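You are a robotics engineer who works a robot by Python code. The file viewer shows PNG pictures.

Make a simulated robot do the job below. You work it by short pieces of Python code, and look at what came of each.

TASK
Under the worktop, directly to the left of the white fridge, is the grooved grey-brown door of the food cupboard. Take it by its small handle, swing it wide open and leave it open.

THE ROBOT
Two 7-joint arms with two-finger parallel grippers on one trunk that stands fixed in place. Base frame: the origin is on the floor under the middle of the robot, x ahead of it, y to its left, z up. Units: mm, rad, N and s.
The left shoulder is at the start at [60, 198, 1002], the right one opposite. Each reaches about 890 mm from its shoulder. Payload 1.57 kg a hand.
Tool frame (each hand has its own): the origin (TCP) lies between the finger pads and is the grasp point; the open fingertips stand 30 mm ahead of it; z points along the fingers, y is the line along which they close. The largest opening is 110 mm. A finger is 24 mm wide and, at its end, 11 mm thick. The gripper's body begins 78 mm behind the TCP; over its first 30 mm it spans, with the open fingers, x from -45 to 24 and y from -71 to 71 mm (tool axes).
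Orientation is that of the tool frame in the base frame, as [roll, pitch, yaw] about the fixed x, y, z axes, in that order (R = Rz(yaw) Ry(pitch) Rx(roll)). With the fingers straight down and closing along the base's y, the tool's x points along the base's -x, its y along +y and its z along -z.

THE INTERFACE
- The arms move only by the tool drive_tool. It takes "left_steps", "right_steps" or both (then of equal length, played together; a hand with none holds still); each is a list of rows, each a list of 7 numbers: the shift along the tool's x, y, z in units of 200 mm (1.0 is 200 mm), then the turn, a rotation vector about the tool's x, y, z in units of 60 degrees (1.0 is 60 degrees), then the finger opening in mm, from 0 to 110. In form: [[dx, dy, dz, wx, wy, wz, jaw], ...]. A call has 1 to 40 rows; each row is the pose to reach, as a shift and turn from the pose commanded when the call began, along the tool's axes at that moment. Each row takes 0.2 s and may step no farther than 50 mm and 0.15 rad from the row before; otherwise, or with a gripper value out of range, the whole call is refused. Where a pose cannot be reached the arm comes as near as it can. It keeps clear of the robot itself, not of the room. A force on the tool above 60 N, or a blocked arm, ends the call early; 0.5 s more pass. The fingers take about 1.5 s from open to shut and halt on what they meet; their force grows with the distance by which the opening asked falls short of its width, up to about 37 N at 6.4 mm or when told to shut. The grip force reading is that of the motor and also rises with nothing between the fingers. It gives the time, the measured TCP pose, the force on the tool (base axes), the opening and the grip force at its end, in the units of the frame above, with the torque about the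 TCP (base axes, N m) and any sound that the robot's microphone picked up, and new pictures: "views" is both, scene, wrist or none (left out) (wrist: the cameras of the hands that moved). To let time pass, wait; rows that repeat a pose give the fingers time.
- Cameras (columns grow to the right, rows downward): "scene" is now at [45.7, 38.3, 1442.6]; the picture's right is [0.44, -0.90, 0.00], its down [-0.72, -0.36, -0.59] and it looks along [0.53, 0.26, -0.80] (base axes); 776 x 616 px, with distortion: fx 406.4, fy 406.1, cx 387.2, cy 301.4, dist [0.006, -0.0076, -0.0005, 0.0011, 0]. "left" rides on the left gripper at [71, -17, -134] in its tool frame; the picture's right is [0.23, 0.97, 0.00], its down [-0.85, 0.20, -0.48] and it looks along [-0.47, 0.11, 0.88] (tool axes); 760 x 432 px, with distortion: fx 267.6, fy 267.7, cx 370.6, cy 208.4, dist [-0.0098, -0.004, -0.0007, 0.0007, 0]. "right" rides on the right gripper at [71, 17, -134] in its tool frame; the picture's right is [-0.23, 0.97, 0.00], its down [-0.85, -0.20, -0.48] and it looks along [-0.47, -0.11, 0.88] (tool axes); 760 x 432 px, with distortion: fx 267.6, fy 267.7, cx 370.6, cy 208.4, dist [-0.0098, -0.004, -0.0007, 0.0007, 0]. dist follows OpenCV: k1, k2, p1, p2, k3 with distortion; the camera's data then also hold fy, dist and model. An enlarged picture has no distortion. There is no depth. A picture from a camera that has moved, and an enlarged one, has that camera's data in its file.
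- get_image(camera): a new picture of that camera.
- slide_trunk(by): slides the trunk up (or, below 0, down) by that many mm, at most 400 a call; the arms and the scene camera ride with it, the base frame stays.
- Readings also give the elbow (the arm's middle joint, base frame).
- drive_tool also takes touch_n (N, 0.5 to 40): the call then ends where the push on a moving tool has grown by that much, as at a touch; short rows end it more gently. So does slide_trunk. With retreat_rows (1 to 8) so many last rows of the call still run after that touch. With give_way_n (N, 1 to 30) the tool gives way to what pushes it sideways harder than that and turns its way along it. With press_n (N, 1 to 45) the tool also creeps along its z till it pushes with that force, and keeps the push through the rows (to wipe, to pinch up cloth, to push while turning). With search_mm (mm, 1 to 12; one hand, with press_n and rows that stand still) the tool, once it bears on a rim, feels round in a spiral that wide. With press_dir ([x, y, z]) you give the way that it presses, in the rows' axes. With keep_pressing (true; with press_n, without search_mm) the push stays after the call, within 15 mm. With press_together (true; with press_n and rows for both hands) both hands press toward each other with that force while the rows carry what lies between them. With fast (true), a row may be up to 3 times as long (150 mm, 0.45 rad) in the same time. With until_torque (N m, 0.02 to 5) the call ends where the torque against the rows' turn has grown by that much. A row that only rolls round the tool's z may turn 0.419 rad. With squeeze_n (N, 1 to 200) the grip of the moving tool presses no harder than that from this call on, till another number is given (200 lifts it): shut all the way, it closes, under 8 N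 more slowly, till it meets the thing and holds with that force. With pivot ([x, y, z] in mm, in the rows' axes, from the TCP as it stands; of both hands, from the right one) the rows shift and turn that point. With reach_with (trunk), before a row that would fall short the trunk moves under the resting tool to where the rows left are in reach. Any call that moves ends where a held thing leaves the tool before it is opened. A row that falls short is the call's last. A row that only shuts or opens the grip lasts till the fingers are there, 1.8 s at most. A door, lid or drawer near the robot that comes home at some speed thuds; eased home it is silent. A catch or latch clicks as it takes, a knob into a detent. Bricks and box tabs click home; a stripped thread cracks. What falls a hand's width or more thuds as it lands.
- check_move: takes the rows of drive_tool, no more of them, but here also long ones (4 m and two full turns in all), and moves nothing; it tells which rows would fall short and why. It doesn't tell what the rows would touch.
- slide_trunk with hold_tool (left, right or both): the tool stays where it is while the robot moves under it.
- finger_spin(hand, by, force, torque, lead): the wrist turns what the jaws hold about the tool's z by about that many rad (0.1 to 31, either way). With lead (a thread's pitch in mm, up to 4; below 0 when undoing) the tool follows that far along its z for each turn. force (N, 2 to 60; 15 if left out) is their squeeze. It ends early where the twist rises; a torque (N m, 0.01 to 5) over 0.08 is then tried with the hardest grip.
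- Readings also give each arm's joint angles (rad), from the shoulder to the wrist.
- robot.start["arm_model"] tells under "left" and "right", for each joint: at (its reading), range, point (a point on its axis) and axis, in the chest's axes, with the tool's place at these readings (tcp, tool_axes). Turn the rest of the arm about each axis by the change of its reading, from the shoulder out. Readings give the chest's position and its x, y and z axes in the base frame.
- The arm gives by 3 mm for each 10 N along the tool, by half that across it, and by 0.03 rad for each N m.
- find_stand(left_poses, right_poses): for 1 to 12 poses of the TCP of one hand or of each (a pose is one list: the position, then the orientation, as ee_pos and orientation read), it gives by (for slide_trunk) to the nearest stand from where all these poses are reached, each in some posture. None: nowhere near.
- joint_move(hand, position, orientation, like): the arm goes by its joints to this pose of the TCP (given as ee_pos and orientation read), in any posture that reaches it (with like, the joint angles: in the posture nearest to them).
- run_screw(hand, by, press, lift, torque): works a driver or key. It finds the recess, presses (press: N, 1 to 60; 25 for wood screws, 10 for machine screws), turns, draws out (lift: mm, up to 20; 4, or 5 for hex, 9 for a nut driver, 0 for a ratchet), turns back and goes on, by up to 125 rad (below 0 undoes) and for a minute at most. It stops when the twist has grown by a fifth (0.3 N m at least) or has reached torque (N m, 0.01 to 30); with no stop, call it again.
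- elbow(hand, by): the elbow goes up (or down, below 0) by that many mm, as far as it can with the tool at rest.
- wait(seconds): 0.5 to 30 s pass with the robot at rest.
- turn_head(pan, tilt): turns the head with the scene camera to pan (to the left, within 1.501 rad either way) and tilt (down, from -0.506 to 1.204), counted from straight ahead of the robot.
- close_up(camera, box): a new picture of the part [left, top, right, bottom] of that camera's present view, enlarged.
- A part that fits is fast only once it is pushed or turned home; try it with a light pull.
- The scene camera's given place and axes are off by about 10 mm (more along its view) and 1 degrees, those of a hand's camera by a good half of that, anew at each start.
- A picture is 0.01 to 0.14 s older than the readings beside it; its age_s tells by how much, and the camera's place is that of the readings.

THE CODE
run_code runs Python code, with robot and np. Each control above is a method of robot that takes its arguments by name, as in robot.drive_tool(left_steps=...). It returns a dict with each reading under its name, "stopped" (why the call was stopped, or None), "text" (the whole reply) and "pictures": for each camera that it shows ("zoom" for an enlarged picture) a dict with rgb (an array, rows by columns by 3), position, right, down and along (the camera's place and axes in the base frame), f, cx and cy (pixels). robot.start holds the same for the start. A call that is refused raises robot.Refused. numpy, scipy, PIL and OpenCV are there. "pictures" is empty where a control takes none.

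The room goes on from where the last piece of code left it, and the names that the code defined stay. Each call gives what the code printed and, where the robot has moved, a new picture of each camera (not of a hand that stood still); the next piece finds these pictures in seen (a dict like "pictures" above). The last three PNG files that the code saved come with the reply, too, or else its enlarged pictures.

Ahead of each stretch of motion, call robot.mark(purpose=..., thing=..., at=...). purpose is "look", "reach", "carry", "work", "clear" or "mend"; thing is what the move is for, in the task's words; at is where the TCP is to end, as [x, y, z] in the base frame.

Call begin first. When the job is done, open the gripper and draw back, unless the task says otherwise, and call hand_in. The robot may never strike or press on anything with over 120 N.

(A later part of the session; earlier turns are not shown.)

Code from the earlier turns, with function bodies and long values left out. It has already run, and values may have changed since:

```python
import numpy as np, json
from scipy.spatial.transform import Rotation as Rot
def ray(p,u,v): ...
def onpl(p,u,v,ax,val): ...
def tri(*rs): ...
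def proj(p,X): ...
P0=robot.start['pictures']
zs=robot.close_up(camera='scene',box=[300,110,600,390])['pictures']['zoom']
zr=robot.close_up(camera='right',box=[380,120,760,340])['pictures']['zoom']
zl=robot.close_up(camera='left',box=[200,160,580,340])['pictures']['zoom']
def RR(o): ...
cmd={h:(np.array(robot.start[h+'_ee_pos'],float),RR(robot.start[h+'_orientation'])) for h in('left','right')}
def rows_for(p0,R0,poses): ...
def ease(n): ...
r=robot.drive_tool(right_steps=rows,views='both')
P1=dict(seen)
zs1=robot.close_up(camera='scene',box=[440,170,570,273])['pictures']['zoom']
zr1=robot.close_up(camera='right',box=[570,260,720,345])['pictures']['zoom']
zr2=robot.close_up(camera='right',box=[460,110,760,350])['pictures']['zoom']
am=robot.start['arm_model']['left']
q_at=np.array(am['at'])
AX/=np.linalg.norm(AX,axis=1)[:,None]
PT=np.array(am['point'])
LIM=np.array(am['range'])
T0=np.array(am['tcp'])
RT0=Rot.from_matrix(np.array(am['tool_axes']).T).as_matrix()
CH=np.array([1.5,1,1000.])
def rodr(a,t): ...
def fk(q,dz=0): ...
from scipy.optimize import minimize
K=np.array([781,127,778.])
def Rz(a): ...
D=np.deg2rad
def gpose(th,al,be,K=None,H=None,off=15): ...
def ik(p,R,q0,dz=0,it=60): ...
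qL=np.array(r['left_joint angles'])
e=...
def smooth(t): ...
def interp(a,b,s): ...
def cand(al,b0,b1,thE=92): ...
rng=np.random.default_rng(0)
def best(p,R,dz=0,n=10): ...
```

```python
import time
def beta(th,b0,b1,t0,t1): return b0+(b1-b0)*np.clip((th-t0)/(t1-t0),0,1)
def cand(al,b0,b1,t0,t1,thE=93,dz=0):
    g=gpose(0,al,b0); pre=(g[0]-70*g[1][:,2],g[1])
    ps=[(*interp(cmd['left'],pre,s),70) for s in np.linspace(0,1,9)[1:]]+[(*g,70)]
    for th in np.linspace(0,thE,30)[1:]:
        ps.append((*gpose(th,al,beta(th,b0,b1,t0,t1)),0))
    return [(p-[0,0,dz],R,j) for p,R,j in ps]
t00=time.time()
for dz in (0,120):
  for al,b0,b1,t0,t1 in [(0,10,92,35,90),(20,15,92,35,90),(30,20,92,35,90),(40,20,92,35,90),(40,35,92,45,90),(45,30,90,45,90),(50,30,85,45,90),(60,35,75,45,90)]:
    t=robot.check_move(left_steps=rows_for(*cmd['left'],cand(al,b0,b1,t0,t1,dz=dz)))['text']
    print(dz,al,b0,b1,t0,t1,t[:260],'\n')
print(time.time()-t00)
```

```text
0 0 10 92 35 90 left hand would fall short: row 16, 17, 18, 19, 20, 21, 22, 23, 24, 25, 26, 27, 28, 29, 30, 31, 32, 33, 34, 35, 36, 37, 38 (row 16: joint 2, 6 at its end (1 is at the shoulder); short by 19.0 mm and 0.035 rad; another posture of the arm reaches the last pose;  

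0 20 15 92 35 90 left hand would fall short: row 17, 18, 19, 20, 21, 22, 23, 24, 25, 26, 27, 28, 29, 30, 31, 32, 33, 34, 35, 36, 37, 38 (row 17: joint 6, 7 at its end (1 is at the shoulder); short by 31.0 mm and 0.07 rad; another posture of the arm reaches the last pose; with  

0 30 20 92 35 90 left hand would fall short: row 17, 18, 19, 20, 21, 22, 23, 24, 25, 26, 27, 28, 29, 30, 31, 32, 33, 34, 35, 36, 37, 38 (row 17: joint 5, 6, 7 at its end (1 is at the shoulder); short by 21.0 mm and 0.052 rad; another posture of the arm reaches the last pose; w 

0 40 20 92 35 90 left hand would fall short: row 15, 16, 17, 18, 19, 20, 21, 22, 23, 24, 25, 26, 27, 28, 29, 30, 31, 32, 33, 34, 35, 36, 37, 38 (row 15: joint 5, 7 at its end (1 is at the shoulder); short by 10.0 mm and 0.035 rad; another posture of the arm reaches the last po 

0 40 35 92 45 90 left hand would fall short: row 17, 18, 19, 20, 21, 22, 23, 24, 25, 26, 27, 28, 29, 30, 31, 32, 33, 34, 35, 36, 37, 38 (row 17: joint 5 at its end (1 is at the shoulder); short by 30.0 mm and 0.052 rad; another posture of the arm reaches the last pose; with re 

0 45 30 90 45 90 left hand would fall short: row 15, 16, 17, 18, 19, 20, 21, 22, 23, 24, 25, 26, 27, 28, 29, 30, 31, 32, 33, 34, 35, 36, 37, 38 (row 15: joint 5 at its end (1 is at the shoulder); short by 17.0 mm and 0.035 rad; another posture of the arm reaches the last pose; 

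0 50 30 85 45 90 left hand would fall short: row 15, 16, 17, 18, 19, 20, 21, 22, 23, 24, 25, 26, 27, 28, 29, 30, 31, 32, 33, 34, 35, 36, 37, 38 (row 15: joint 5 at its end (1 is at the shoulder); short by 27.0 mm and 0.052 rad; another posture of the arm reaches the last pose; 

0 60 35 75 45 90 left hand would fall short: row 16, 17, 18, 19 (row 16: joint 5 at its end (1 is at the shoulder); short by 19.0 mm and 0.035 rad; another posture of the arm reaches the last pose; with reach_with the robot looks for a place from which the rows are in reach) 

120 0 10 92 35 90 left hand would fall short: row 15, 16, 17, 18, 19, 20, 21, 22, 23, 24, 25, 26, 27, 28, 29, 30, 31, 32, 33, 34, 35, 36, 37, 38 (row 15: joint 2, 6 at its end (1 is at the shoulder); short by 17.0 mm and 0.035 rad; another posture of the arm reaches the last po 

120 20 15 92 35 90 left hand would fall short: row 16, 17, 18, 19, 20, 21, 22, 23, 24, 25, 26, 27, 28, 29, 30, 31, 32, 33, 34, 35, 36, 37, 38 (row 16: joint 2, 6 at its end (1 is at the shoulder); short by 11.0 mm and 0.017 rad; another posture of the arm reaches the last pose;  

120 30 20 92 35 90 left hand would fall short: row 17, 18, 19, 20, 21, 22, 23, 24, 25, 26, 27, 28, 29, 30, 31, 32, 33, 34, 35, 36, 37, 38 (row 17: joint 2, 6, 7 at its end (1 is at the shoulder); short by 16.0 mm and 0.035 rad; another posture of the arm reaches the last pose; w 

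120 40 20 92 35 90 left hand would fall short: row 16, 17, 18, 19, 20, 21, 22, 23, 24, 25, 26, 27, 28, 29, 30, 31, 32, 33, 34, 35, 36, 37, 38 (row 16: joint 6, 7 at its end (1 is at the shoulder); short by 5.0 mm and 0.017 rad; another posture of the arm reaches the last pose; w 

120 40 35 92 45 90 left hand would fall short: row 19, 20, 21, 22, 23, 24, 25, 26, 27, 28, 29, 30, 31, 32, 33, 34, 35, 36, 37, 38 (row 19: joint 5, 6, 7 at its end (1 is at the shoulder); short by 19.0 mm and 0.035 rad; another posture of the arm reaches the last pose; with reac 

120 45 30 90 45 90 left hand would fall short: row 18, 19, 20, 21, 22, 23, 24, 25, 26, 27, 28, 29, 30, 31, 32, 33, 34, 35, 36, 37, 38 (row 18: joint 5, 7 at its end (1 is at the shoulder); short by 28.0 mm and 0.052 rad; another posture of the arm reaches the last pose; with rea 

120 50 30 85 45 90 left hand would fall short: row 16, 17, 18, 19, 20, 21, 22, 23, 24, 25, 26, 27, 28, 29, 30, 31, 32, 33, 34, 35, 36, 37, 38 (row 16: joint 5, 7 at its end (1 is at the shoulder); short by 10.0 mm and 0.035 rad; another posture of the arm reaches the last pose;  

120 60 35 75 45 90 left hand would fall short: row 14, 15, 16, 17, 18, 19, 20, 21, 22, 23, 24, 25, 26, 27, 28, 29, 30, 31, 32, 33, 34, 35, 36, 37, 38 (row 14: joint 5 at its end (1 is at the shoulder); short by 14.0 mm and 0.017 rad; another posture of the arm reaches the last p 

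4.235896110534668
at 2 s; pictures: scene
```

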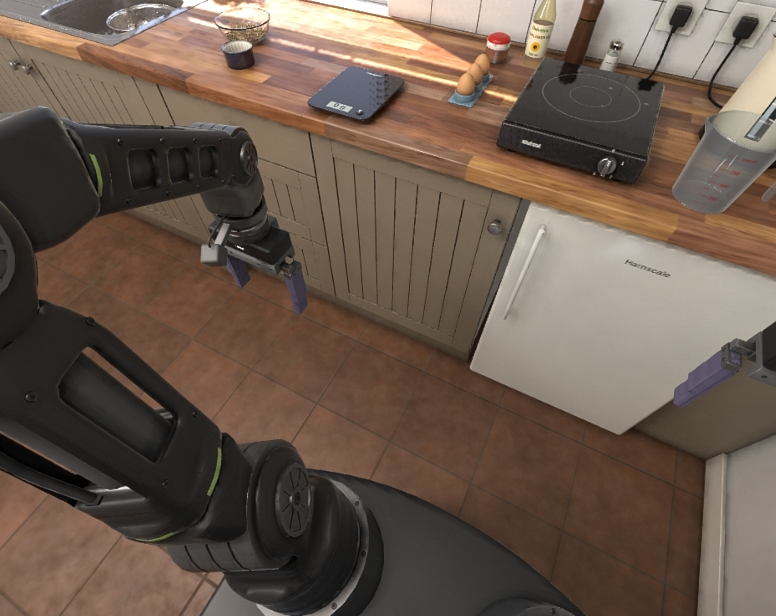

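```python
def maxmargin(p,R,q0,dz=0):
    def ce(x):
        P,Rr,_,_=fk(x[:7],dz); return np.r_[(P-p)/300,Rot.from_matrix(Rr@R.T).as_rotvec()]
    def cj(x):
        P,Rr,pts,axs=fk(x[:7],dz); return np.hstack([np.vstack([np.cross(axs,P-pts).T/300,axs.T]),np.zeros((6,1))])
    A=np.vstack([np.hstack([np.eye(7),-np.ones((7,1))]),np.hstack([-np.eye(7),-np.ones((7,1))])]);b=np.r_[-LIM[:,0],LIM[:,1]]
    res=minimize(lambda x:-x[7]+0.002*np.sum((x[:7]-qL)**2),np.r_[q0,0],jac=lambda x:np.r_[0.004*(x[:7]-qL),-1],method='SLSQP',constraints=[{'type':'eq','fun':ce,'jac':cj},{'type':'ineq','fun':lambda x:A@x+b,'jac':lambda x:A}],options={'maxiter':40,'ftol':1e-5})
    return (res.x[7] if np.abs(ce(res.x)).max()<3e-3 else -9),res.x[:7]
t00=time.time()
for dz in (0,130):
  for al in (45,60,75):
    print('dz',dz,'al',al,' be=',[30,40,50,60,70,75,80,90])
    for th in (0,30,45,60,75,92):
        s=''
        for be in (30,40,50,60,70,75,80,90):
            p,R=gpose(th,al,be); m,q=maxmargin(p,R,ik(p,R,qL,dz,it=20)[0],dz); s+=f' {m:5.2f}' if m>-1 else '   -- '
        print(f'  th{th:3d}',s)
print(time.time()-t00)
print('worktop lower edge',tri(ray(zs1,152,60),ray(zr2,660,387)),'top',tri(ray(zs1,160,0),ray(zr2,690,412)))
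for x in (770,780,790): print(x,onpl(zs1,318,115,0,x),onpl(zr1,525,371,0,x),onpl(zs1,400,40,0,x))
```

```text
dz 0 al 45  be= [30, 40, 50, 60, 70, 75, 80, 90]
  th  0   0.77  0.76  0.66  0.42   --    --    --    -- 
  th 30  -0.06   --   0.05  0.13  0.24  0.31  0.39  0.56
  th 45   0.07 -0.06 -0.15 -0.20 -0.20 -0.18 -0.14 -0.04
  th 60   0.27  0.34  0.18  0.04 -0.09 -0.14 -0.18 -0.24
  th 75  -0.08  0.14  0.30  0.36  0.45  0.38  0.30  0.16
  th 92    --    --    --  -0.21  0.08  0.12  0.06  0.32
dz 0 al 60  be= [30, 40, 50, 60, 70, 75, 80, 90]
  th  0   0.71  0.89  0.83  0.62   --    --    --    -- 
  th 30   0.07  0.06  0.09  0.17  0.28  0.35  0.43  0.59
  th 45   0.12  0.02 -0.06 -0.09 -0.08 -0.05 -0.02  0.07
  th 60   0.45  0.40  0.27  0.15  0.04 -0.00 -0.04 -0.08
  th 75  -0.13  0.10  0.18  0.11  0.03 -0.02  0.39  0.25
  th 92    --    --    --  -0.25  0.10  0.22  0.22  0.15
dz 0 al 75  be= [30, 40, 50, 60, 70, 75, 80, 90]
  th  0   0.45  1.01  0.97  0.76  0.26   --    --    -- 
  th 30   0.13  0.13  0.18  0.26  0.38  0.45  0.52  0.68
  th 45   0.20  0.13 -0.00  0.08  0.11  0.13  0.16  0.25
  th 60   0.34  0.34  0.36  0.30  0.22  0.19  0.17  0.13
  th 75  -0.21 -0.01  0.19  0.39  0.43  0.45  0.49  0.40
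  th 92    --    --    --  -0.39  0.02  0.17  0.29  0.42
dz 130 al 45  be= [30, 40, 50, 60, 70, 75, 80, 90]
  th  0   0.52  0.50  0.39   --    --    --    --    -- 
  th 30   0.34 -0.04  0.02  0.27  0.40  0.46  0.53  0.69
  th 45   0.36  0.22  0.11 -0.53 -0.19 -0.02  0.06  0.14
  th 60   0.06  0.13  0.21  0.24  0.11  0.06 -0.81 -0.37
  th 75  -0.10  0.12  0.11  0.18  0.26  0.32  0.45  0.31
  th 92    --    --    --    --   0.03  0.13  0.14  0.05
dz 130 al 60  be= [30, 40, 50, 60, 70, 75, 80, 90]
  th  0   0.57  0.63  0.58  0.43   --    --    --    -- 
  th 30   0.33  0.27 -0.12  0.20  0.39  0.45  0.52  0.67
  th 45   0.12  0.24  0.14  0.07  0.06  0.07  0.09  0.17
  th 60   0.21  0.19 -0.56 -0.47  0.16  0.12  0.08  0.03
  th 75  -0.11  0.16  0.24  0.21  0.20  0.21  0.23  0.34
  th 92    --    --    --    --   0.14  0.25  0.27  0.24
dz 130 al 75  be= [30, 40, 50, 60, 70, 75, 80, 90]
  th  0   0.31  0.72  0.71  0.62   --    --    --    -- 
  th 30   0.36  0.32  0.32  0.36  0.45  0.51  0.57  0.73
  th 45  -0.33 -0.23  0.24  0.19  0.19  0.20  0.22  0.30
  th 60   0.39  0.40  0.45  0.40  0.30  0.26  0.23  0.19
  th 75  -0.18  0.09  0.34  0.46  0.52  0.57  0.58  0.45
  th 92    --    --    --    --   0.16  0.29  0.41  0.50
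5.011115550994873
worktop lower edge (array([790.286, 217.759, 872.536]), [np.float64(8.300055380673214), np.float64(8.300055380673331)]) top (array([797.105, 220.932, 892.375]), [np.float64(9.106614547006108), np.float64(9.106614547005991)])
770 [770.    147.932 895.463] [770.    130.062 874.269] [770.    127.509 933.548]
780 [780.    149.462 887.915] [780.    138.242 868.618] [780.    128.758 926.525]
790 [790.    150.993 880.366] [790.    146.422 862.967] [790.    130.007 919.501]
at 2 s; pictures: none, as the robot has not moved
```

```python
def cand(al,b0,b1,t1,thE=95,dz=0,b2=None):
    b2=b1 if b2 is None else b2
    g=gpose(0,al,b0,off=18); pre=(g[0]-70*g[1][:,2],g[1])
    ps=[(*interp(cmd['left'],pre,s),70) for s in np.linspace(0,1,9)[1:]]+[(*g,70)]
    for th in np.linspace(0,thE,30)[1:]:
        ps.append((*gpose(th,al,np.interp(th,[0,t1,70,thE],[b0,b1,b1,b2]),off=18),0))
    return [(p-[0,0,dz],R,j) for p,R,j in ps]
for dz in (0,100):
  for al,b0,b1,t1,b2 in [(70,52,72,35,78),(75,52,72,35,78),(80,52,72,35,78),(80,52,72,35,75),(85,52,72,35,80),(90,52,72,35,82),(80,52,65,35,78)]:
    t=robot.check_move(left_steps=rows_for(*cmd['left'],cand(al,b0,b1,t1,dz=dz,b2=b2)))['text']
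    print(dz,al,b0,b1,t1,b2,t[:200],'\n')
z=robot.close_up(camera='scene',box=[190,195,330,320])
```

```text
0 70 52 72 35 78 every row is in reach 

0 75 52 72 35 78 every row is in reach 

0 80 52 72 35 78 every row is in reach 

0 80 52 72 35 75 left hand would fall short: row 38 (row 38: joint 6 at its end (1 is at the shoulder); short by 4.0 mm and 0.0 rad; the last pose is in reach with the trunk moved by 50.0 mm; with reach_with the robot 

0 85 52 72 35 80 every row is in reach 

0 90 52 72 35 82 every row is in reach 

0 80 52 65 35 78 every row is in reach 

100 70 52 72 35 78 every row is in reach 

100 75 52 72 35 78 every row is in reach 

100 80 52 72 35 78 every row is in reach 

100 80 52 72 35 75 every row is in reach 

100 85 52 72 35 80 every row is in reach 

100 90 52 72 35 82 every row is in reach 

100 80 52 65 35 78 every row is in reach
at 2 s; pictures: scene, 057_zoom.png
```

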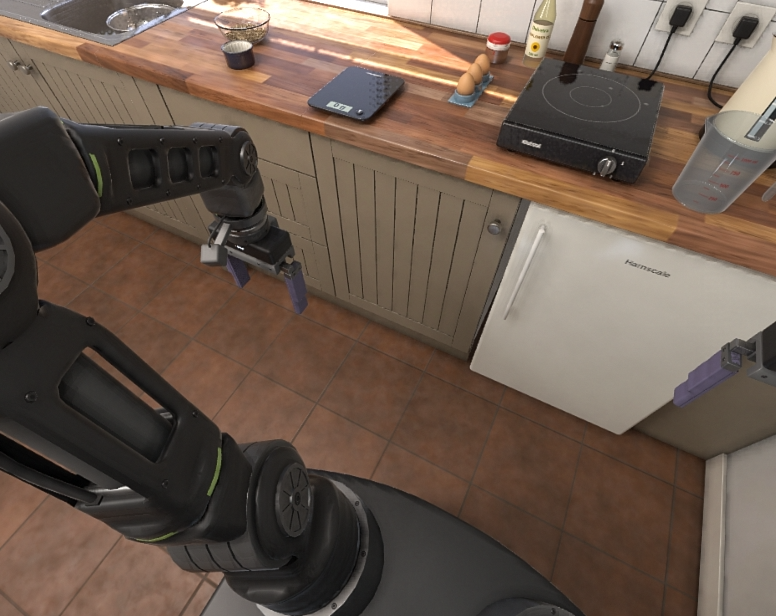

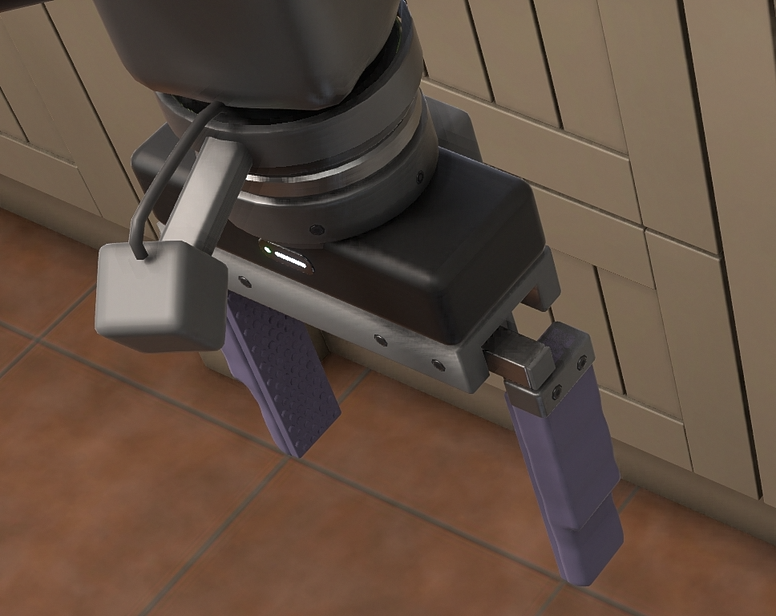

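```python
AL=80;B0=52
Kb=K+[-4,0,0]
g=gpose(0,AL,B0,K=Kb,off=17); pre=(g[0]-55*g[1][:,2],g[1])
poses=[(*interp(cmd['left'],pre,s),110+(66-110)*s) for s in ease(14)]
rows=rows_for(*cmd['left'],poses)
print(pre[0],robot.check_move(left_steps=rows)['text'])
robot.mark(purpose='reach',thing='small handle of the food cupboard door',at=g[0].round(0).tolist())
r=robot.drive_tool(left_steps=rows,views='both'); print(r['text'])
cmd['left']=pre
P2=r['pictures']
uv=proj(P2['left'],K);print(uv)
zl2=robot.close_up(camera='left',box=[int(uv[0])-100,int(uv[1])-57,int(uv[0])+100,int(uv[1])+57])['pictures']['zoom']
```

```text
[732.672 117.148 833.875] every row is in reach
time: 6.7
left_ee_pos: [731.3, 117.4, 833.6]
left_orientation: [2.919, 0.647, 3.006]
left_contact_force: [0.9, 0.1, -0.6]
left_ft_torque: [0.02, 0.03, 0.03]
left_grip_width: 66.0
left_finger_force: 0.1
left_joint angles: [-0.201, 0.857, 0.026, 1.433, -1.267, 0.593, 1.042]
left_elbow: [310.4, 208.3, 1184.1]
right_ee_pos: [400.6, -248.0, 989.2]
right_orientation: [-3.141, -0.002, -3.141]
right_contact_force: [0.9, 0.0, 0.6]
right_ft_torque: [0.02, 0.0, 0.01]
right_grip_width: 109.9
right_finger_force: 0.1
right_joint angles: [-0.574, -0.089, -0.452, 1.981, -0.401, 1.309, 0.244]
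right_elbow: [73.5, -314.1, 1288.5]
left joints allow a turn about the tool's z of: [4.014, -3.491]
trunk travel left (down, up): [-450.0, 140.0]
chest position: [2.6, -1.2, 1002.1]
chest axes: [[1.0, 0.0, -0.0017], [0.0, 1.0, 0.0004], [0.0017, -0.0004, 1.0]]
head pan, tilt: [0.461, 0.932]
[368.983 168.942]
at 7 s; pictures: scene, left, 061_zoom.png
```

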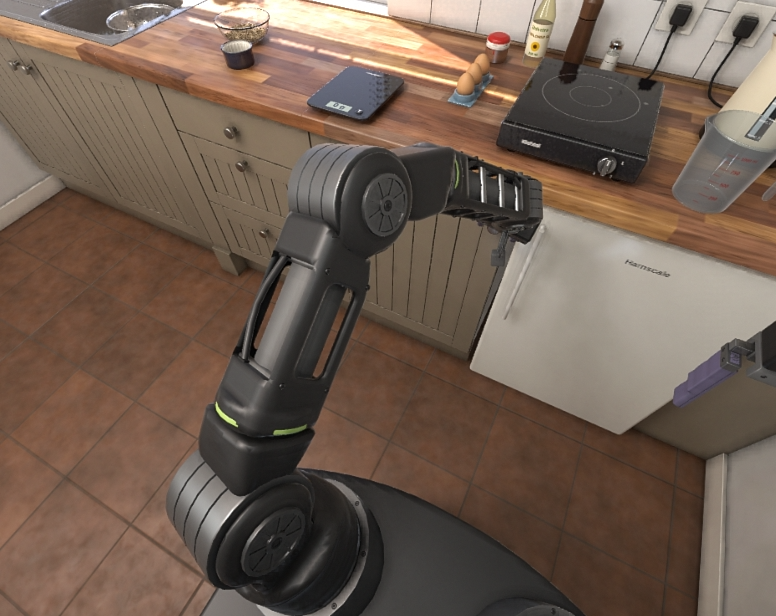

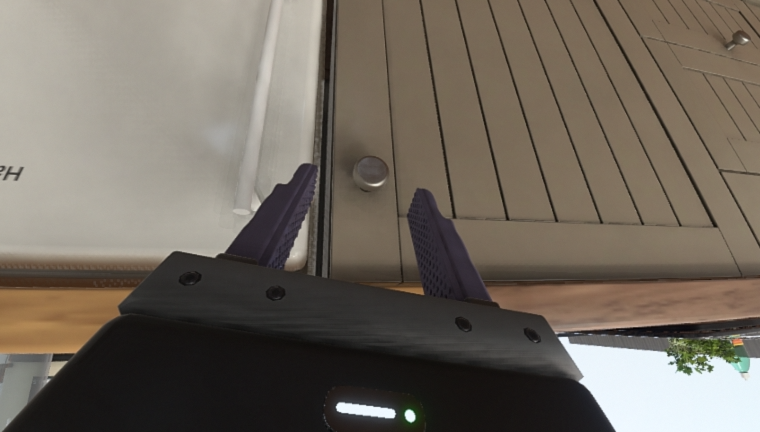

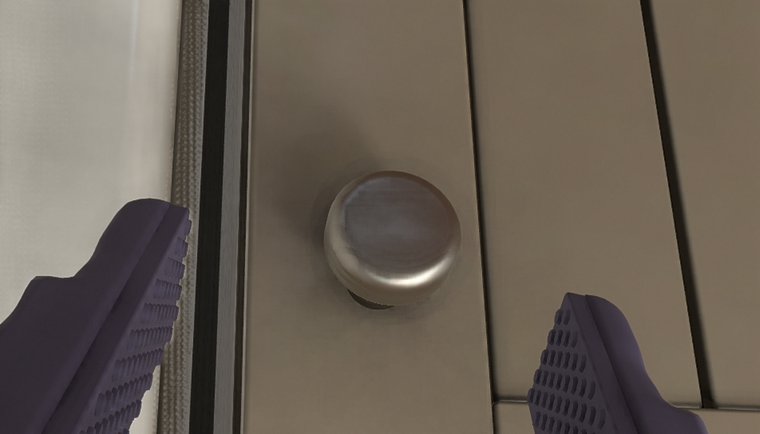

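```python
kl=ray(zl2,392,238)
print('L+R',tri(kl,ray(zr1,236,144)),'L+S',tri(kl,ray(zs1,325,346)),'all',tri(kl,ray(zr1,236,144),ray(zs1,325,346)))
for x in (775,781,787):
    X=onpl(zl2,392,238,0,x);print(X,'dia',136/zl2['f']*((X-zl2['position'])@zl2['along']),' scene dia',87/zs1['f']*((X-zs1['position'])@zs1['along']))
print('panel UR',tri(ray(zl2,494,402),ray(zr1,374,237)))
print('groove1',tri(ray(zl2,705,407),ray(zr1,538,211)))
print('panel UL',tri(ray(P2['left'],717,227),ray(zr,672,296)))
for x in (800,806):
    print(x,[onpl(P2['left'],*uv,0,x).round(0) for uv in [(331,200),(331,276),(398,217),(401,281),(717,227),(742,277),(722,171),(594,0)]])
# finger tips as a check of the camera's mount
pm=np.array(r['left_ee_pos']);Rm=RR(r['left_orientation'])
for sx in (12,-12):
  for sy in (-33,33):
    print(sx,sy,proj(zl2,pm+Rm@[sx,sy,30]))
print('knob in tool',Rm.T@(onpl(zl2,392,238,0,781)-pm))
z3=robot.close_up(camera='left',box=[560,130,760,320])['pictures']['zoom']
z4=robot.close_up(camera='left',box=[280,200,480,313])['pictures']['zoom']
```

```text
L+R (array([778.148, 127.04 , 778.144]), [np.float64(5.158789779917423), np.float64(5.1587897799175995)]) L+S (array([786.053, 127.517, 780.215]), [np.float64(2.1730933198146833), np.float64(2.173093319814532)]) all (array([781.514, 126.935, 778.842]), [np.float64(3.3211710311424625), np.float64(7.50388192312674), np.float64(5.200317873502766)])
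[775.    127.376 785.725] dia 28.66371509531554  scene dia 33.70302756270597
[781.    128.604 782.204] dia 29.6029957647415  scene dia 33.9306232295726
[787.    129.832 778.682] dia 30.542276434167455  scene dia 34.15821889643923
panel UR (array([793.395, 150.943, 811.259]), [np.float64(3.892663082826631), np.float64(3.892663082826483)])
groove1 (array([780.766, 194.169, 817.27 ]), [np.float64(2.6023252295907318), np.float64(2.602325229590802)])
panel UL (array([810.709, 571.587, 802.034]), [np.float64(7.055168975661667), np.float64(7.055168975661646)])
800 [array([800.,  97., 799.]), array([800.,  98., 862.]), array([800., 155., 813.]), array([800., 153., 866.]), array([800., 535., 813.]), array([800., 535., 869.]), array([800., 603., 733.]), array([800., 543., 394.])]
806 [array([806.,  97., 796.]), array([806.,  99., 861.]), array([806., 157., 810.]), array([806., 155., 866.]), array([806., 548., 810.]), array([806., 548., 869.]), array([806., 617., 729.]), array([806., 556., 379.])]
12 -33 [216.303 180.971]
12 33 [588.756 263.577]
-12 -33 [196.663 306.641]
-12 33 [547.836 379.619]
knob in tool [-7.101  1.976 71.992]
at 7 s; pictures: 063_zoom.png, 064_zoom.png
```

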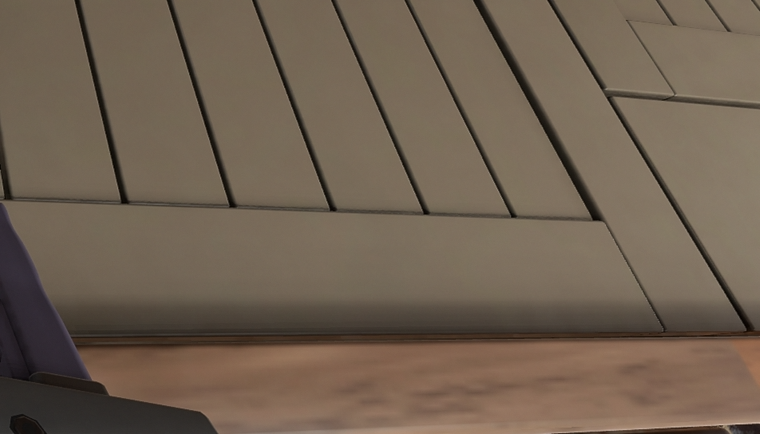

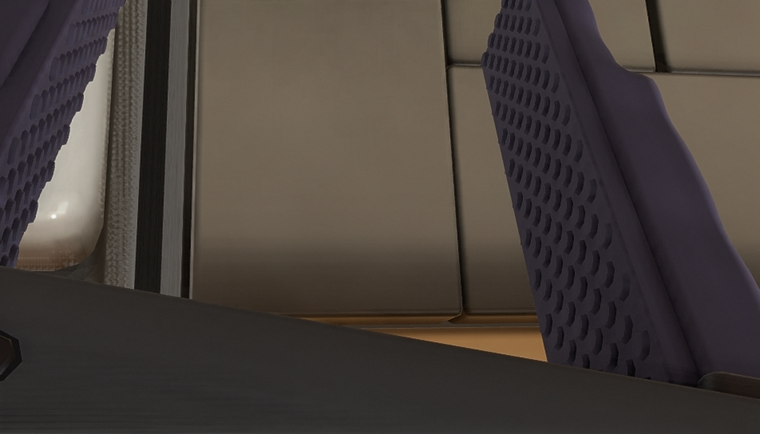

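```python
from scipy.optimize import least_squares
fl=robot.close_up(camera='left',box=[270,140,470,253])['pictures']['zoom']
fr=robot.close_up(camera='right',box=[260,130,500,266])['pictures']['zoom']
obs={
'UL':[(zs,'s',132,103),(zr,'r',672,296),(z3,'l',605,222)],
'UR':[(zs1,'s',288,222),(zr1,'r',374,237),(z4,'l',447,66)],
'LL':[(zs,'s',168,403),(zr,'r',303,81),(zl,'l',374,189),(zr2,'r',467,85)],
'LR':[(zs,'s',396,499),(zr,'r',82,127),(zl,'l',152,146),(zr2,'r',259,129)],
'dLL':[(zr,'r',322,63),(zr2,'r',477,69),(zl,'l',406,178)],
'g1':[(zs1,'s',145,177),(zr1,'r',538,211),(z4,'l',660,72)],
'g2':[(zs1,'s',4,132),(zr1,'r',716,185),(z3,'l',124,202)],
'g3':[(zs,'s',318,164),(zr2,'r',698,321),(z3,'l',231,207)],
'g4':[(zs,'s',270,148),(zr,'r',446,331),(z3,'l',332,211)],
'g5':[(zs,'s',222,133),(zr,'r',520,320),(z3,'l',426,214)],
'g6':[(zs,'s',178,118),(zr,'r',594,308),(z3,'l',512,217)],
'drw':[(zs,'s',94,147),(zr,'r',643,222),(z3,'l',608,94)],
'knob':[(zs1,'s',325,346),(zr1,'r',236,144),(zl2,'l',392,238)],
'dknob':[(P2['scene'],'s',263,234),(zr,'r',602,55),(P2['left'],'l',741,38)],
}
obs.pop('dknob')
names=list(obs)
X0=np.array([tri(*[ray(p,u,v) for p,c,u,v in obs[n]])[0] for n in names])
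def adj(p,d):
    C=np.column_stack([p['right'],p['down'],p['along']]);C2=C@Rot.from_rotvec(d[3:]).as_matrix()
    q=dict(p);q['position']=p['position']+C@d[:3];q['right'],q['down'],q['along']=C2.T;return q
ci={'s':0,'r':1,'l':2}
pr=np.array(r['right_ee_pos']);Rr_=RR(r['right_orientation'])
known=[(zl2,'l',188,208,pm+Rm@[11.3,-33,29.5]),(zl2,'l',569,293,pm+Rm@[11.3,33,29.5]),(zl2,'l',529,398,pm+Rm@[-11.3,33,29.5])]
def res(x,known=known):
    d=x[:18].reshape(3,6);X=x[18:].reshape(-1,3);o=[]
    for n,Xi in zip(names,X):
        for p,c,u,v in obs[n]:
            o+=list((proj(adj(p,d[ci[c]]),Xi)-[u,v])/p['f']/0.002)
    for p,c,u,v,Xi in known: o+=list((proj(adj(p,d[ci[c]]),Xi)-[u,v])/p['f']/0.006)
    o+=list(d[0]/[6,6,10,.012,.012,.012])+list(d[1]/[4,4,5,.007,.007,.007])+list(d[2]/[4,4,5,.007,.007,.007])
    G=dict(zip(names,X))
    o+=[(G['UL'][0]-G['LL'][0])/1,(G['UL'][1]-G['LL'][1])/1,(G['UR'][0]-G['LR'][0])/1,(G['UR'][1]-G['LR'][1])/1,(G['UL'][2]-G['UR'][2])/1,(G['LL'][2]-G['LR'][2])/1,(G['dLL'][0]-G['LL'][0])/1.5,(G['drw'][0]-G['UL'][0])/2]
    for i in range(1,7): o+=list((G['g%d'%i]-(G['UR']+(G['UL']-G['UR'])*i/7))[[0,2]]/2)
    return np.array(o)
sol=least_squares(res,np.r_[np.zeros(18),X0.ravel()],loss='soft_l1',x_scale='jac')
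dd=sol.x[:18].reshape(3,6);G=dict(zip(names,sol.x[18:].reshape(-1,3)))
print(dd);print(sol.cost,np.abs(sol.fun).max())
cov=np.linalg.inv(sol.jac.T@sol.jac);sd=np.sqrt(np.diag(cov))[18:].reshape(-1,3)
for n,s in zip(names,sd): print(n,G[n].round(1),s.round(1))
print('knob in tool',Rm.T@(G['knob']-pm))
```

```text
[[ 3.83  -4.562 23.784 -0.005 -0.002 -0.016]
 [ 0.33   3.214 -5.35  -0.008 -0.003  0.002]
 [ 4.838 -6.479 -3.39  -0.015 -0.007 -0.01 ]]
23.31300691198169 2.674749031961423
UL [815.1 578.2 801.5] [3.5 2.1 1.8]
UR [819.  164.4 801.7] [3.6 1.5 1.7]
LL [815.3 577.9 225.2] [3.6 2.2 4.5]
LR [818.5 164.9 225.2] [3.7 1.8 4.6]
dLL [815.4 645.5 164.2] [3.8 3.2 5.8]
g1 [818.4 221.9 801.3] [3.8 1.8 1.8]
g2 [818.1 281.7 800.6] [3.8 2.1 1.8]
g3 [817.5 340.4 801. ] [3.7 2.3 1.8]
g4 [816.9 399.  801.1] [3.4 1.9 1.8]
g5 [817.9 460.4 800.3] [3.4 2.1 1.9]
g6 [818.4 519.8 799.7] [3.5 2.3 1.9]
drw [816.6 645.3 713.5] [3.9 2.9 2.5]
knob [793.3 134.2 771.3] [4.2 1.5 2.2]
knob in tool [-9.658  5.552 88.851]
at 7 s; pictures: 065_zoom.png, 066_zoom.png
```

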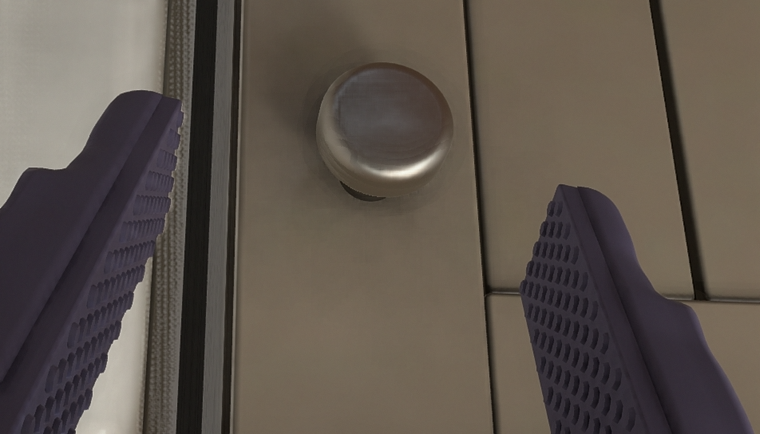

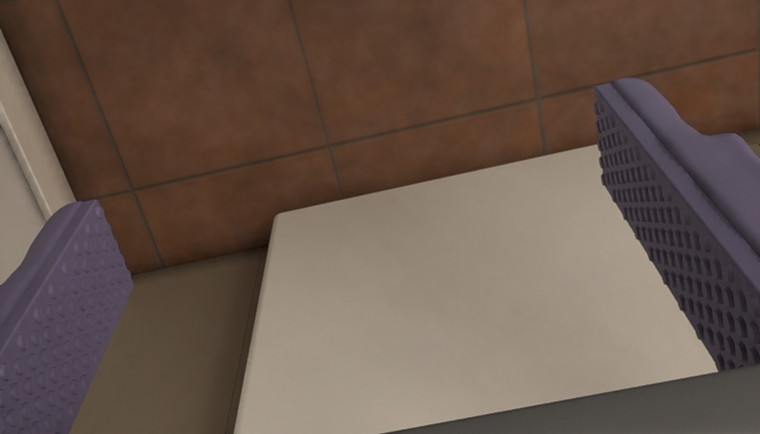

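```python
p_l0=np.array(robot.start['left_ee_pos']);R_l0=RR(robot.start['left_orientation'])
known2=known+[(fr,'r',97,200,pr+Rr_@[11.3,-55,29.5]),(fr,'r',133,280,pr+Rr_@[-11.3,-55,29.5]),(fr,'r',596,87,pr+Rr_@[11.3,55,29.5]),(fr,'r',603,180,pr+Rr_@[-11.3,55,29.5]),
 (zl,'l',168,36,p_l0+R_l0@[11.3,-55,29.5]),(zl,'l',495,107,p_l0+R_l0@[11.3,55,29.5]),(zl,'l',472,160,p_l0+R_l0@[-11.3,55,29.5])]
sol=least_squares(lambda x:res(x,known2),sol.x,loss='soft_l1',x_scale='jac')
dd=sol.x[:18].reshape(3,6);G=dict(zip(names,sol.x[18:].reshape(-1,3)))
print(dd,sol.cost);print({n:G[n].round(1) for n in('knob','UR','UL','drw')})
for p,c,u,v,Xi in known2: print(c,(proj(adj(p,dd[ci[c]]),Xi)-[u,v]).round(1))
K=G['knob'].copy()
assert np.linalg.norm(K-[790,132,773])<12
g=gpose(0,AL,B0,K=K+[-3,0,0],off=17); mid=(g[0]-28*g[1][:,2],g[1])
poses=[(*interp(cmd['left'],mid,s),66) for s in ease(4)]
r=robot.drive_tool(left_steps=rows_for(*cmd['left'],poses),views='wrist'); print(r['text'][:330])
cmd['left']=mid
P3=r['pictures']
zl3=robot.close_up(camera='left',box=[270,140,470,253])['pictures']['zoom']
print(proj(adj(zl3,dd[2]),K))
```

```text
[[ 3.038 -4.258 22.378 -0.005 -0.002 -0.016]
 [ 1.463 -1.229 -8.32  -0.008 -0.006  0.008]
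 [ 4.844 -6.996 -2.672 -0.015 -0.006 -0.01 ]] 28.39111530309557
{'knob': array([792.8, 134.3, 770.9]), 'UR': array([819. , 164.7, 801. ]), 'UL': array([815.8, 579.6, 800.6]), 'drw': array([817. , 646.5, 712.6])}
l [9. 4.]
l [-4.   2.1]
l [-1.8  2.6]
r [ 0.7 -3.6]
r [1.2 0.8]
r [-1.5 -4.6]
r [ 2.  -0.8]
l [ 3.2 -1.7]
l [-2.8 -0.5]
l [-2.6  0.4]
time: 7.9
left_ee_pos: [760.0, 128.4, 806.9]
left_orientation: [2.918, 0.646, 3.007]
left_contact_force: [-0.5, -1.0, -0.7]
left_ft_torque: [0.0, -0.03, 0.0]
left_grip_width: 66.0
left_finger_force: 0.1
left_joint angles: [-0.148, 0.976, 0.037, 1.278, -1.234, 0.578, 0.956]
left_elbow: [331.9, 208.9, 1152.9]
right_ee_pos: [400.6,
[353.369 171.927]
at 8 s; pictures: scene, left, 068_zoom.png
```

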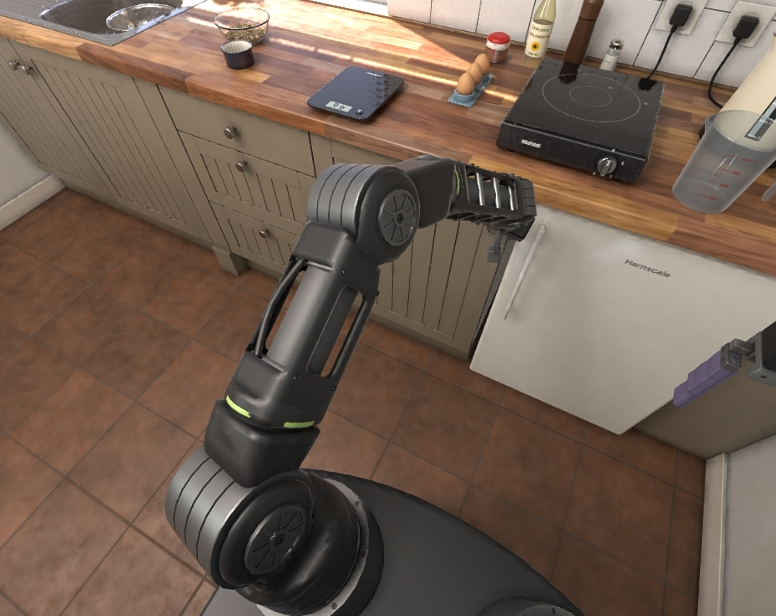

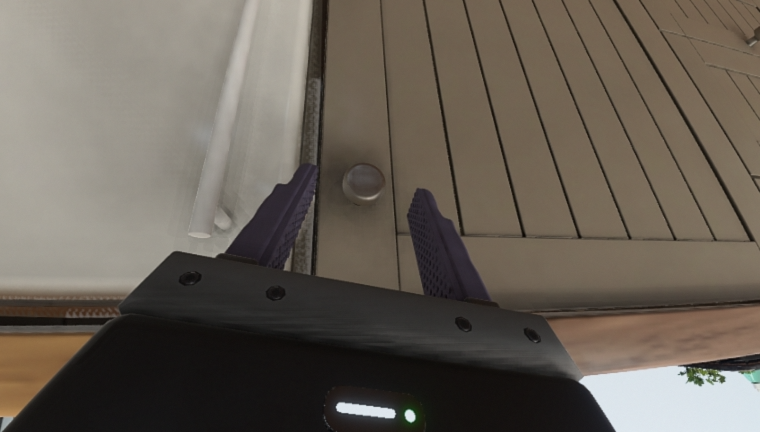

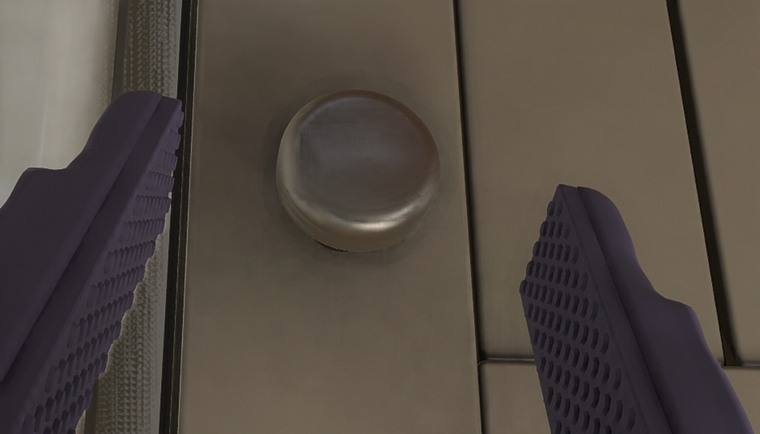

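```python
K=np.array([792.8,133.5,771.])
OFF=16;Kb=K+[-2,0,0]
g=gpose(0,AL,B0,K=Kb,off=OFF)
poses=[(*interp(cmd['left'],g,s),66-14*s) for s in ease(4)]+[(*g,0)]
r=robot.drive_tool(left_steps=rows_for(*cmd['left'],poses),views='wrist'); print(r['stopped'],r['text'][:330])
cmd['left']=g;print(g[0])
zl4=robot.close_up(camera='left',box=[270,140,470,253])['pictures']['zoom']
```

```text
None time: 9.9
left_ee_pos: [779.4, 132.1, 785.7]
left_orientation: [2.919, 0.653, 3.008]
left_contact_force: [-1.4, 1.6, 1.5]
left_ft_torque: [-0.03, 0.08, -0.02]
left_grip_width: 31.5
left_finger_force: 36.5
left_joint angles: [-0.126, 1.066, 0.038, 1.164, -1.222, 0.565, 0.92]
left_elbow: [345.8, 202.3, 1123.6]
right_ee_pos: [400.5
[780.949 131.311 783.417]
at 10 s; pictures: scene, left, 071_zoom.png
```

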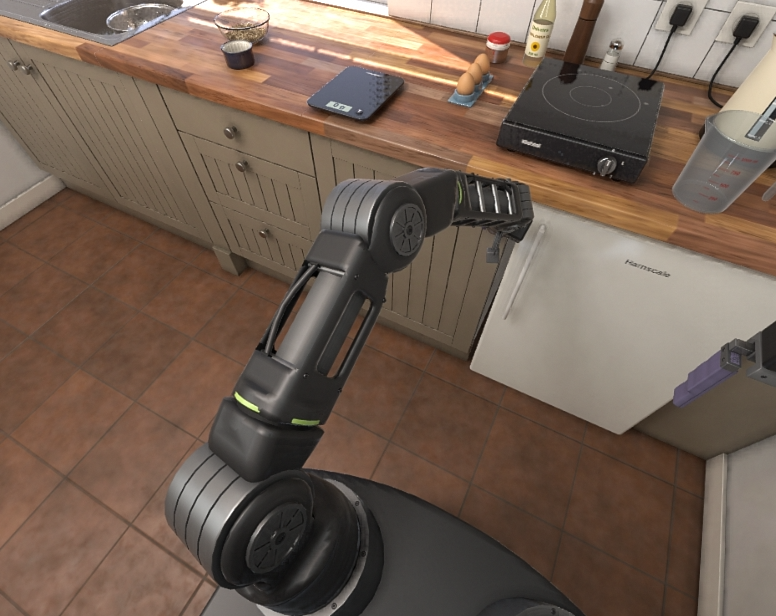

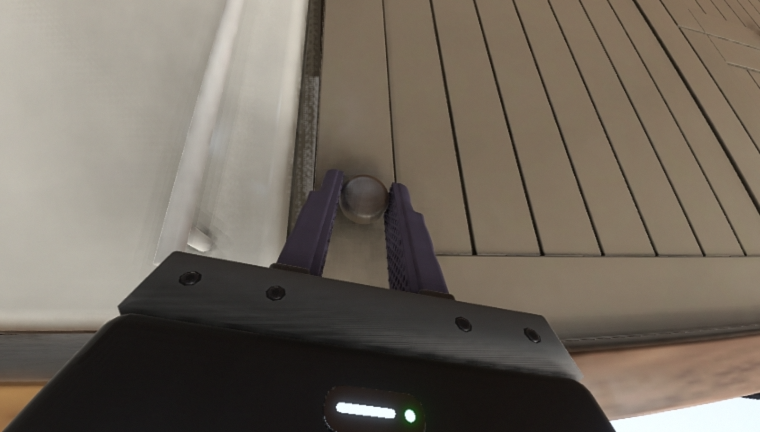

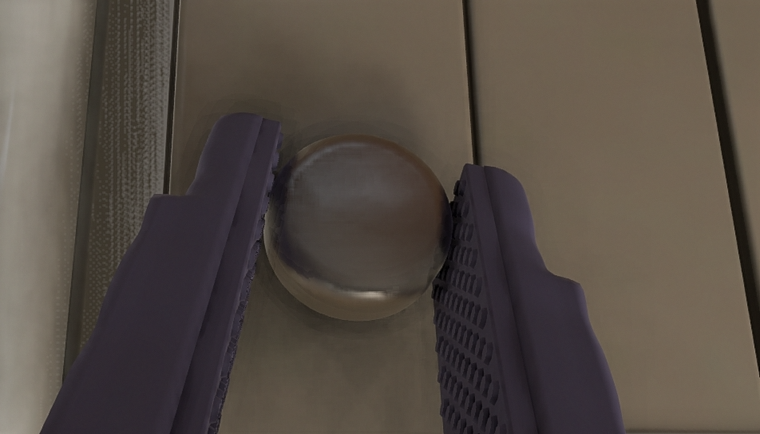

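```python
def knob_tool(zp,r,u,v,dpx):
    a=adj(zp,dd[2]);o,w=ray(a,u,v);d=31.5*zp['f']/dpx;X=o+w*d/(w@a['along'])
    return RR(r['left_orientation']).T@(X-np.array(r['left_ee_pos'])),X
kt,Xk=knob_tool(zl4,r,358,228,187);print(kt,Xk)
kt=np.array([kt[0],0,kt[2]])
K0=cmd['left'][0]+cmd['left'][1]@kt;print(K0)
H=np.array([822,643,K0[2]])
def bet(th): return np.interp(th,[0,3,38,65,95],[52,52,66,68,78])
def spose(th,H_=None):
    H_=H if H_ is None else H_
    k,R=gpose(th,AL,bet(th),K=K0,H=H_,off=0); return k-R@kt,R
print(robot.check_move(left_steps=rows_for(*cmd['left'],[(*spose(t),0) for t in np.linspace(0,95,36)[1:]]))['text'])
ths=[0.4,1.2,2.4,4,6,8.3,10.8,13.3,15.8,18.2,20.4,22.2,23.4,24]
poses=[(*spose(t),0) for t in ths]
robot.mark(purpose='work',thing='food cupboard door, swung open by its handle',at=spose(92)[0].round(0).tolist())
r=robot.drive_tool(left_steps=rows_for(*cmd['left'],poses),give_way_n=12,views='both'); print(r['stopped'],r['text'])
print('aim',poses[-1][0],Rot.from_matrix(poses[-1][1]).as_euler('xyz'))
zl5=robot.close_up(camera='left',box=[270,140,470,253])['pictures']['zoom']
```

```text
[ 1.225 -1.009 15.667] [788.101 133.427 772.642]
[789.63  133.585 770.516]
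every row is in reach
None time: 13.1
left_ee_pos: [575.0, 189.1, 788.3]
left_orientation: [2.946, 0.516, 2.617]
left_contact_force: [-0.3, -2.7, 3.7]
left_ft_torque: [0.01, -0.14, -0.06]
left_grip_width: 31.5
left_finger_force: 37.7
left_joint angles: [-0.044, 0.478, -0.084, 2.079, -1.421, 0.178, 0.777]
left_elbow: [234.0, 281.4, 1248.6]
right_ee_pos: [400.5, -247.9, 989.3]
right_orientation: [-3.141, -0.002, -3.141]
right_contact_force: [0.3, 0.5, 0.3]
right_ft_torque: [-0.01, -0.01, 0.01]
right_grip_width: 109.9
right_finger_force: 0.0
right_joint angles: [-0.574, -0.087, -0.452, 1.981, -0.4, 1.307, 0.244]
right_elbow: [75.3, -315.7, 1289.1]
left joints allow a turn about the tool's z of: [3.84, -4.712]
trunk travel left (down, up): [-450.0, 140.0]
chest position: [0.7, -0.4, 1001.2]
chest axes: [[1.0, -0.0001, -0.0011], [0.0001, 1.0, 0.0003], [0.0011, -0.0003, 1.0]]
head pan, tilt: [0.461, 0.932]
aim [578.129 191.25  784.527] [2.942 0.508 2.624]
at 13 s; pictures: scene, left, 075_zoom.png
```

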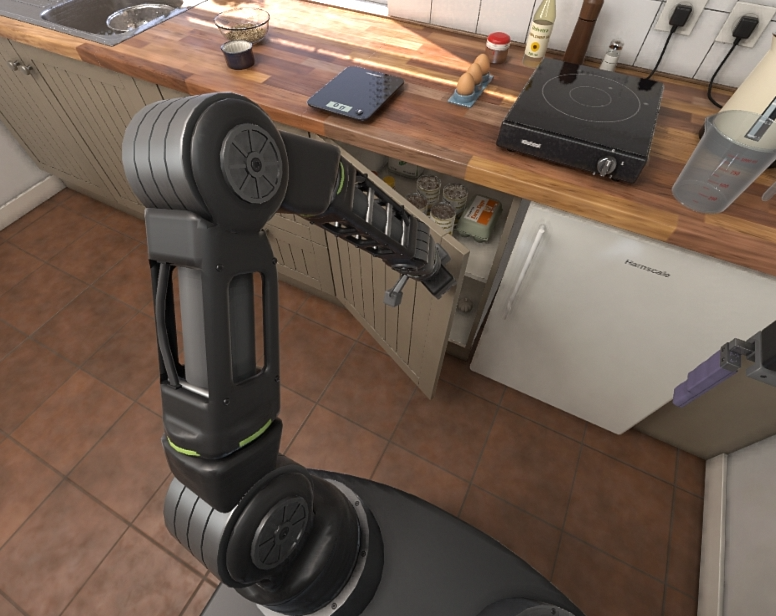

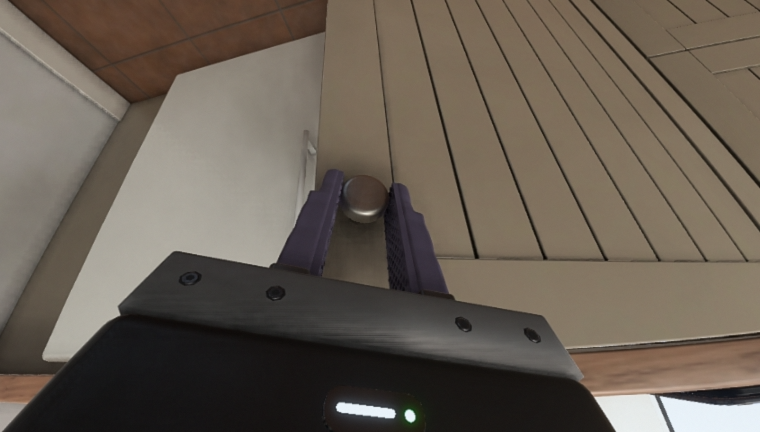

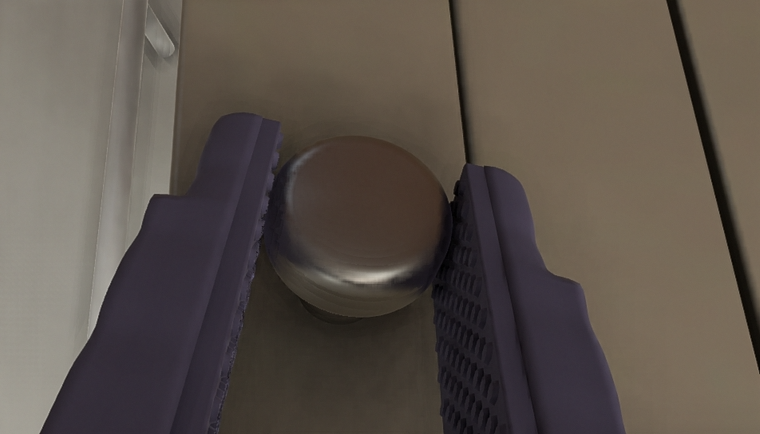

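```python
def meas(r): return np.array(r['left_ee_pos']),RR(r['left_orientation'])
track=[np.array([779.4,132.1,785.7])+RR([2.919,0.653,3.008])@kt]
pm,Rm=meas(r);track.append(pm+Rm@kt);print(track)
def fitH():
    f=lambda x:np.r_[[(np.linalg.norm(k[:2]-x[:2])-x[2])/0.8 for k in track],(x[0]-818)/10,(x[1]-644)/5]
    return least_squares(f,[818,644,511]).x
h=fitH();print(h)
def ang(k,h): 
    a=lambda v:np.arctan2(-(v[0]-h[0]),-(v[1]-h[1]));return np.rad2deg(a(k)-a(track[0]))
thn=ang(track[-1],h);print(thn)
def arc(r,h,ths,betf):
    pm,Rm=meas(r);k=pm+Rm@kt;t0=ang(k,h);Hh=np.array([h[0],h[1],k[2]]);out=[]
    for t in ths:
        Q=Rz(-D(t-t0));R=Q@Rm@rodr(np.array([0,1.,0]),D(betf(t)-betf(t0)))
        out.append((Hh+Q@(k-Hh)-R@kt,R,0))
    return out
print(Rot.from_matrix(gpose(0,80,52)[1].T@gpose(0,80,62)[1]).as_rotvec())
def sim(poses,q):
    for i,(p,R,j) in enumerate(poses):
        for k in range(8):
            P,Rr,pts,axs=fk(q);e=np.r_[(p-P)/300,Rot.from_matrix(R@Rr.T).as_rotvec()]
            J=np.vstack([np.cross(axs,P-pts).T/300,axs.T]);q=q+J.T@np.linalg.solve(J@J.T+1e-4*np.eye(6),e)
        if i%3==2: print('  ',q.round(2),pts[3].round(0))
for nm,bf in [('66',lambda t:np.interp(t,[24,38,65,95],[60.4,66,68,78])),('74',lambda t:np.interp(t,[24,45,65,95],[60.4,73,74,78]))]:
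    ps=arc(r,h,np.linspace(thn,95,31)[1:],bf)
    print(nm,robot.check_move(left_steps=rows_for(pm,Rm,ps))['text']);sim(ps,np.array(r['left_joint angles']))
```

```text
[array([788.098, 134.421, 772.819]), array([582.166, 188.471, 774.328])]
[812.331 644.373 510.618]
24.066520455646828
[0.    0.175 0.   ]
66 every row is in reach
   [ 0.2   0.34  0.07  2.22 -1.19  0.16  0.32] [ 195.  317. 1254.]
   [ 0.66  0.23  0.4   2.32 -0.82  0.2  -0.3 ] [ 151.  347. 1257.]
   [ 1.33  0.18  0.89  2.37 -0.34  0.24 -1.07] [ 106.  365. 1258.]
   [ 1.85  0.19  1.22  2.34 -0.09  0.38 -1.61] [  73.  374. 1256.]
   [ 2.06  0.27  1.28  2.23 -0.11  0.55 -1.88] [  48.  390. 1244.]
   [ 2.08  0.37  1.22  2.06 -0.22  0.73 -2.03] [  30.  412. 1224.]
   [ 2.02  0.47  1.14  1.87 -0.33  0.9  -2.15] [  23.  433. 1200.]
   [ 1.93  0.59  1.07  1.62 -0.44  1.06 -2.27] [  25.  457. 1169.]
   [ 1.8   0.73  1.02  1.32 -0.54  1.23 -2.42] [  41.  479. 1130.]
   [ 1.6   0.89  0.96  0.9  -0.65  1.43 -2.62] [  81.  497. 1080.]
74 every row is in reach
   [ 0.21  0.35  0.1   2.21 -1.13  0.21  0.27] [ 196.  317. 1253.]
   [ 0.55  0.24  0.33  2.3  -0.83  0.26 -0.25] [ 156.  341. 1259.]
   [ 0.86  0.15  0.5   2.34 -0.53  0.31 -0.79] [ 122.  345. 1267.]
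   [ 1.2   0.08  0.62  2.34 -0.1   0.37 -1.51] [  99.  342. 1273.]
   [ 1.37  0.07  0.6   2.27  0.1   0.5  -1.98] [  90.  346. 1272.]
   [ 1.47  0.13  0.55  2.12  0.1   0.64 -2.24] [  86.  365. 1261.]
   [ 1.52  0.23  0.51  1.92  0.03  0.79 -2.4 ] [  83.  392. 1242.]
   [ 1.53  0.37  0.49  1.67 -0.06  0.94 -2.53] [  83.  423. 1213.]
   [ 1.5   0.54  0.47  1.36 -0.15  1.12 -2.64] [  90.  456. 1171.]
   [ 1.41  0.77  0.46  0.9  -0.24  1.36 -2.78] [ 114.  484. 1108.]
at 13 s; pictures: scene
```

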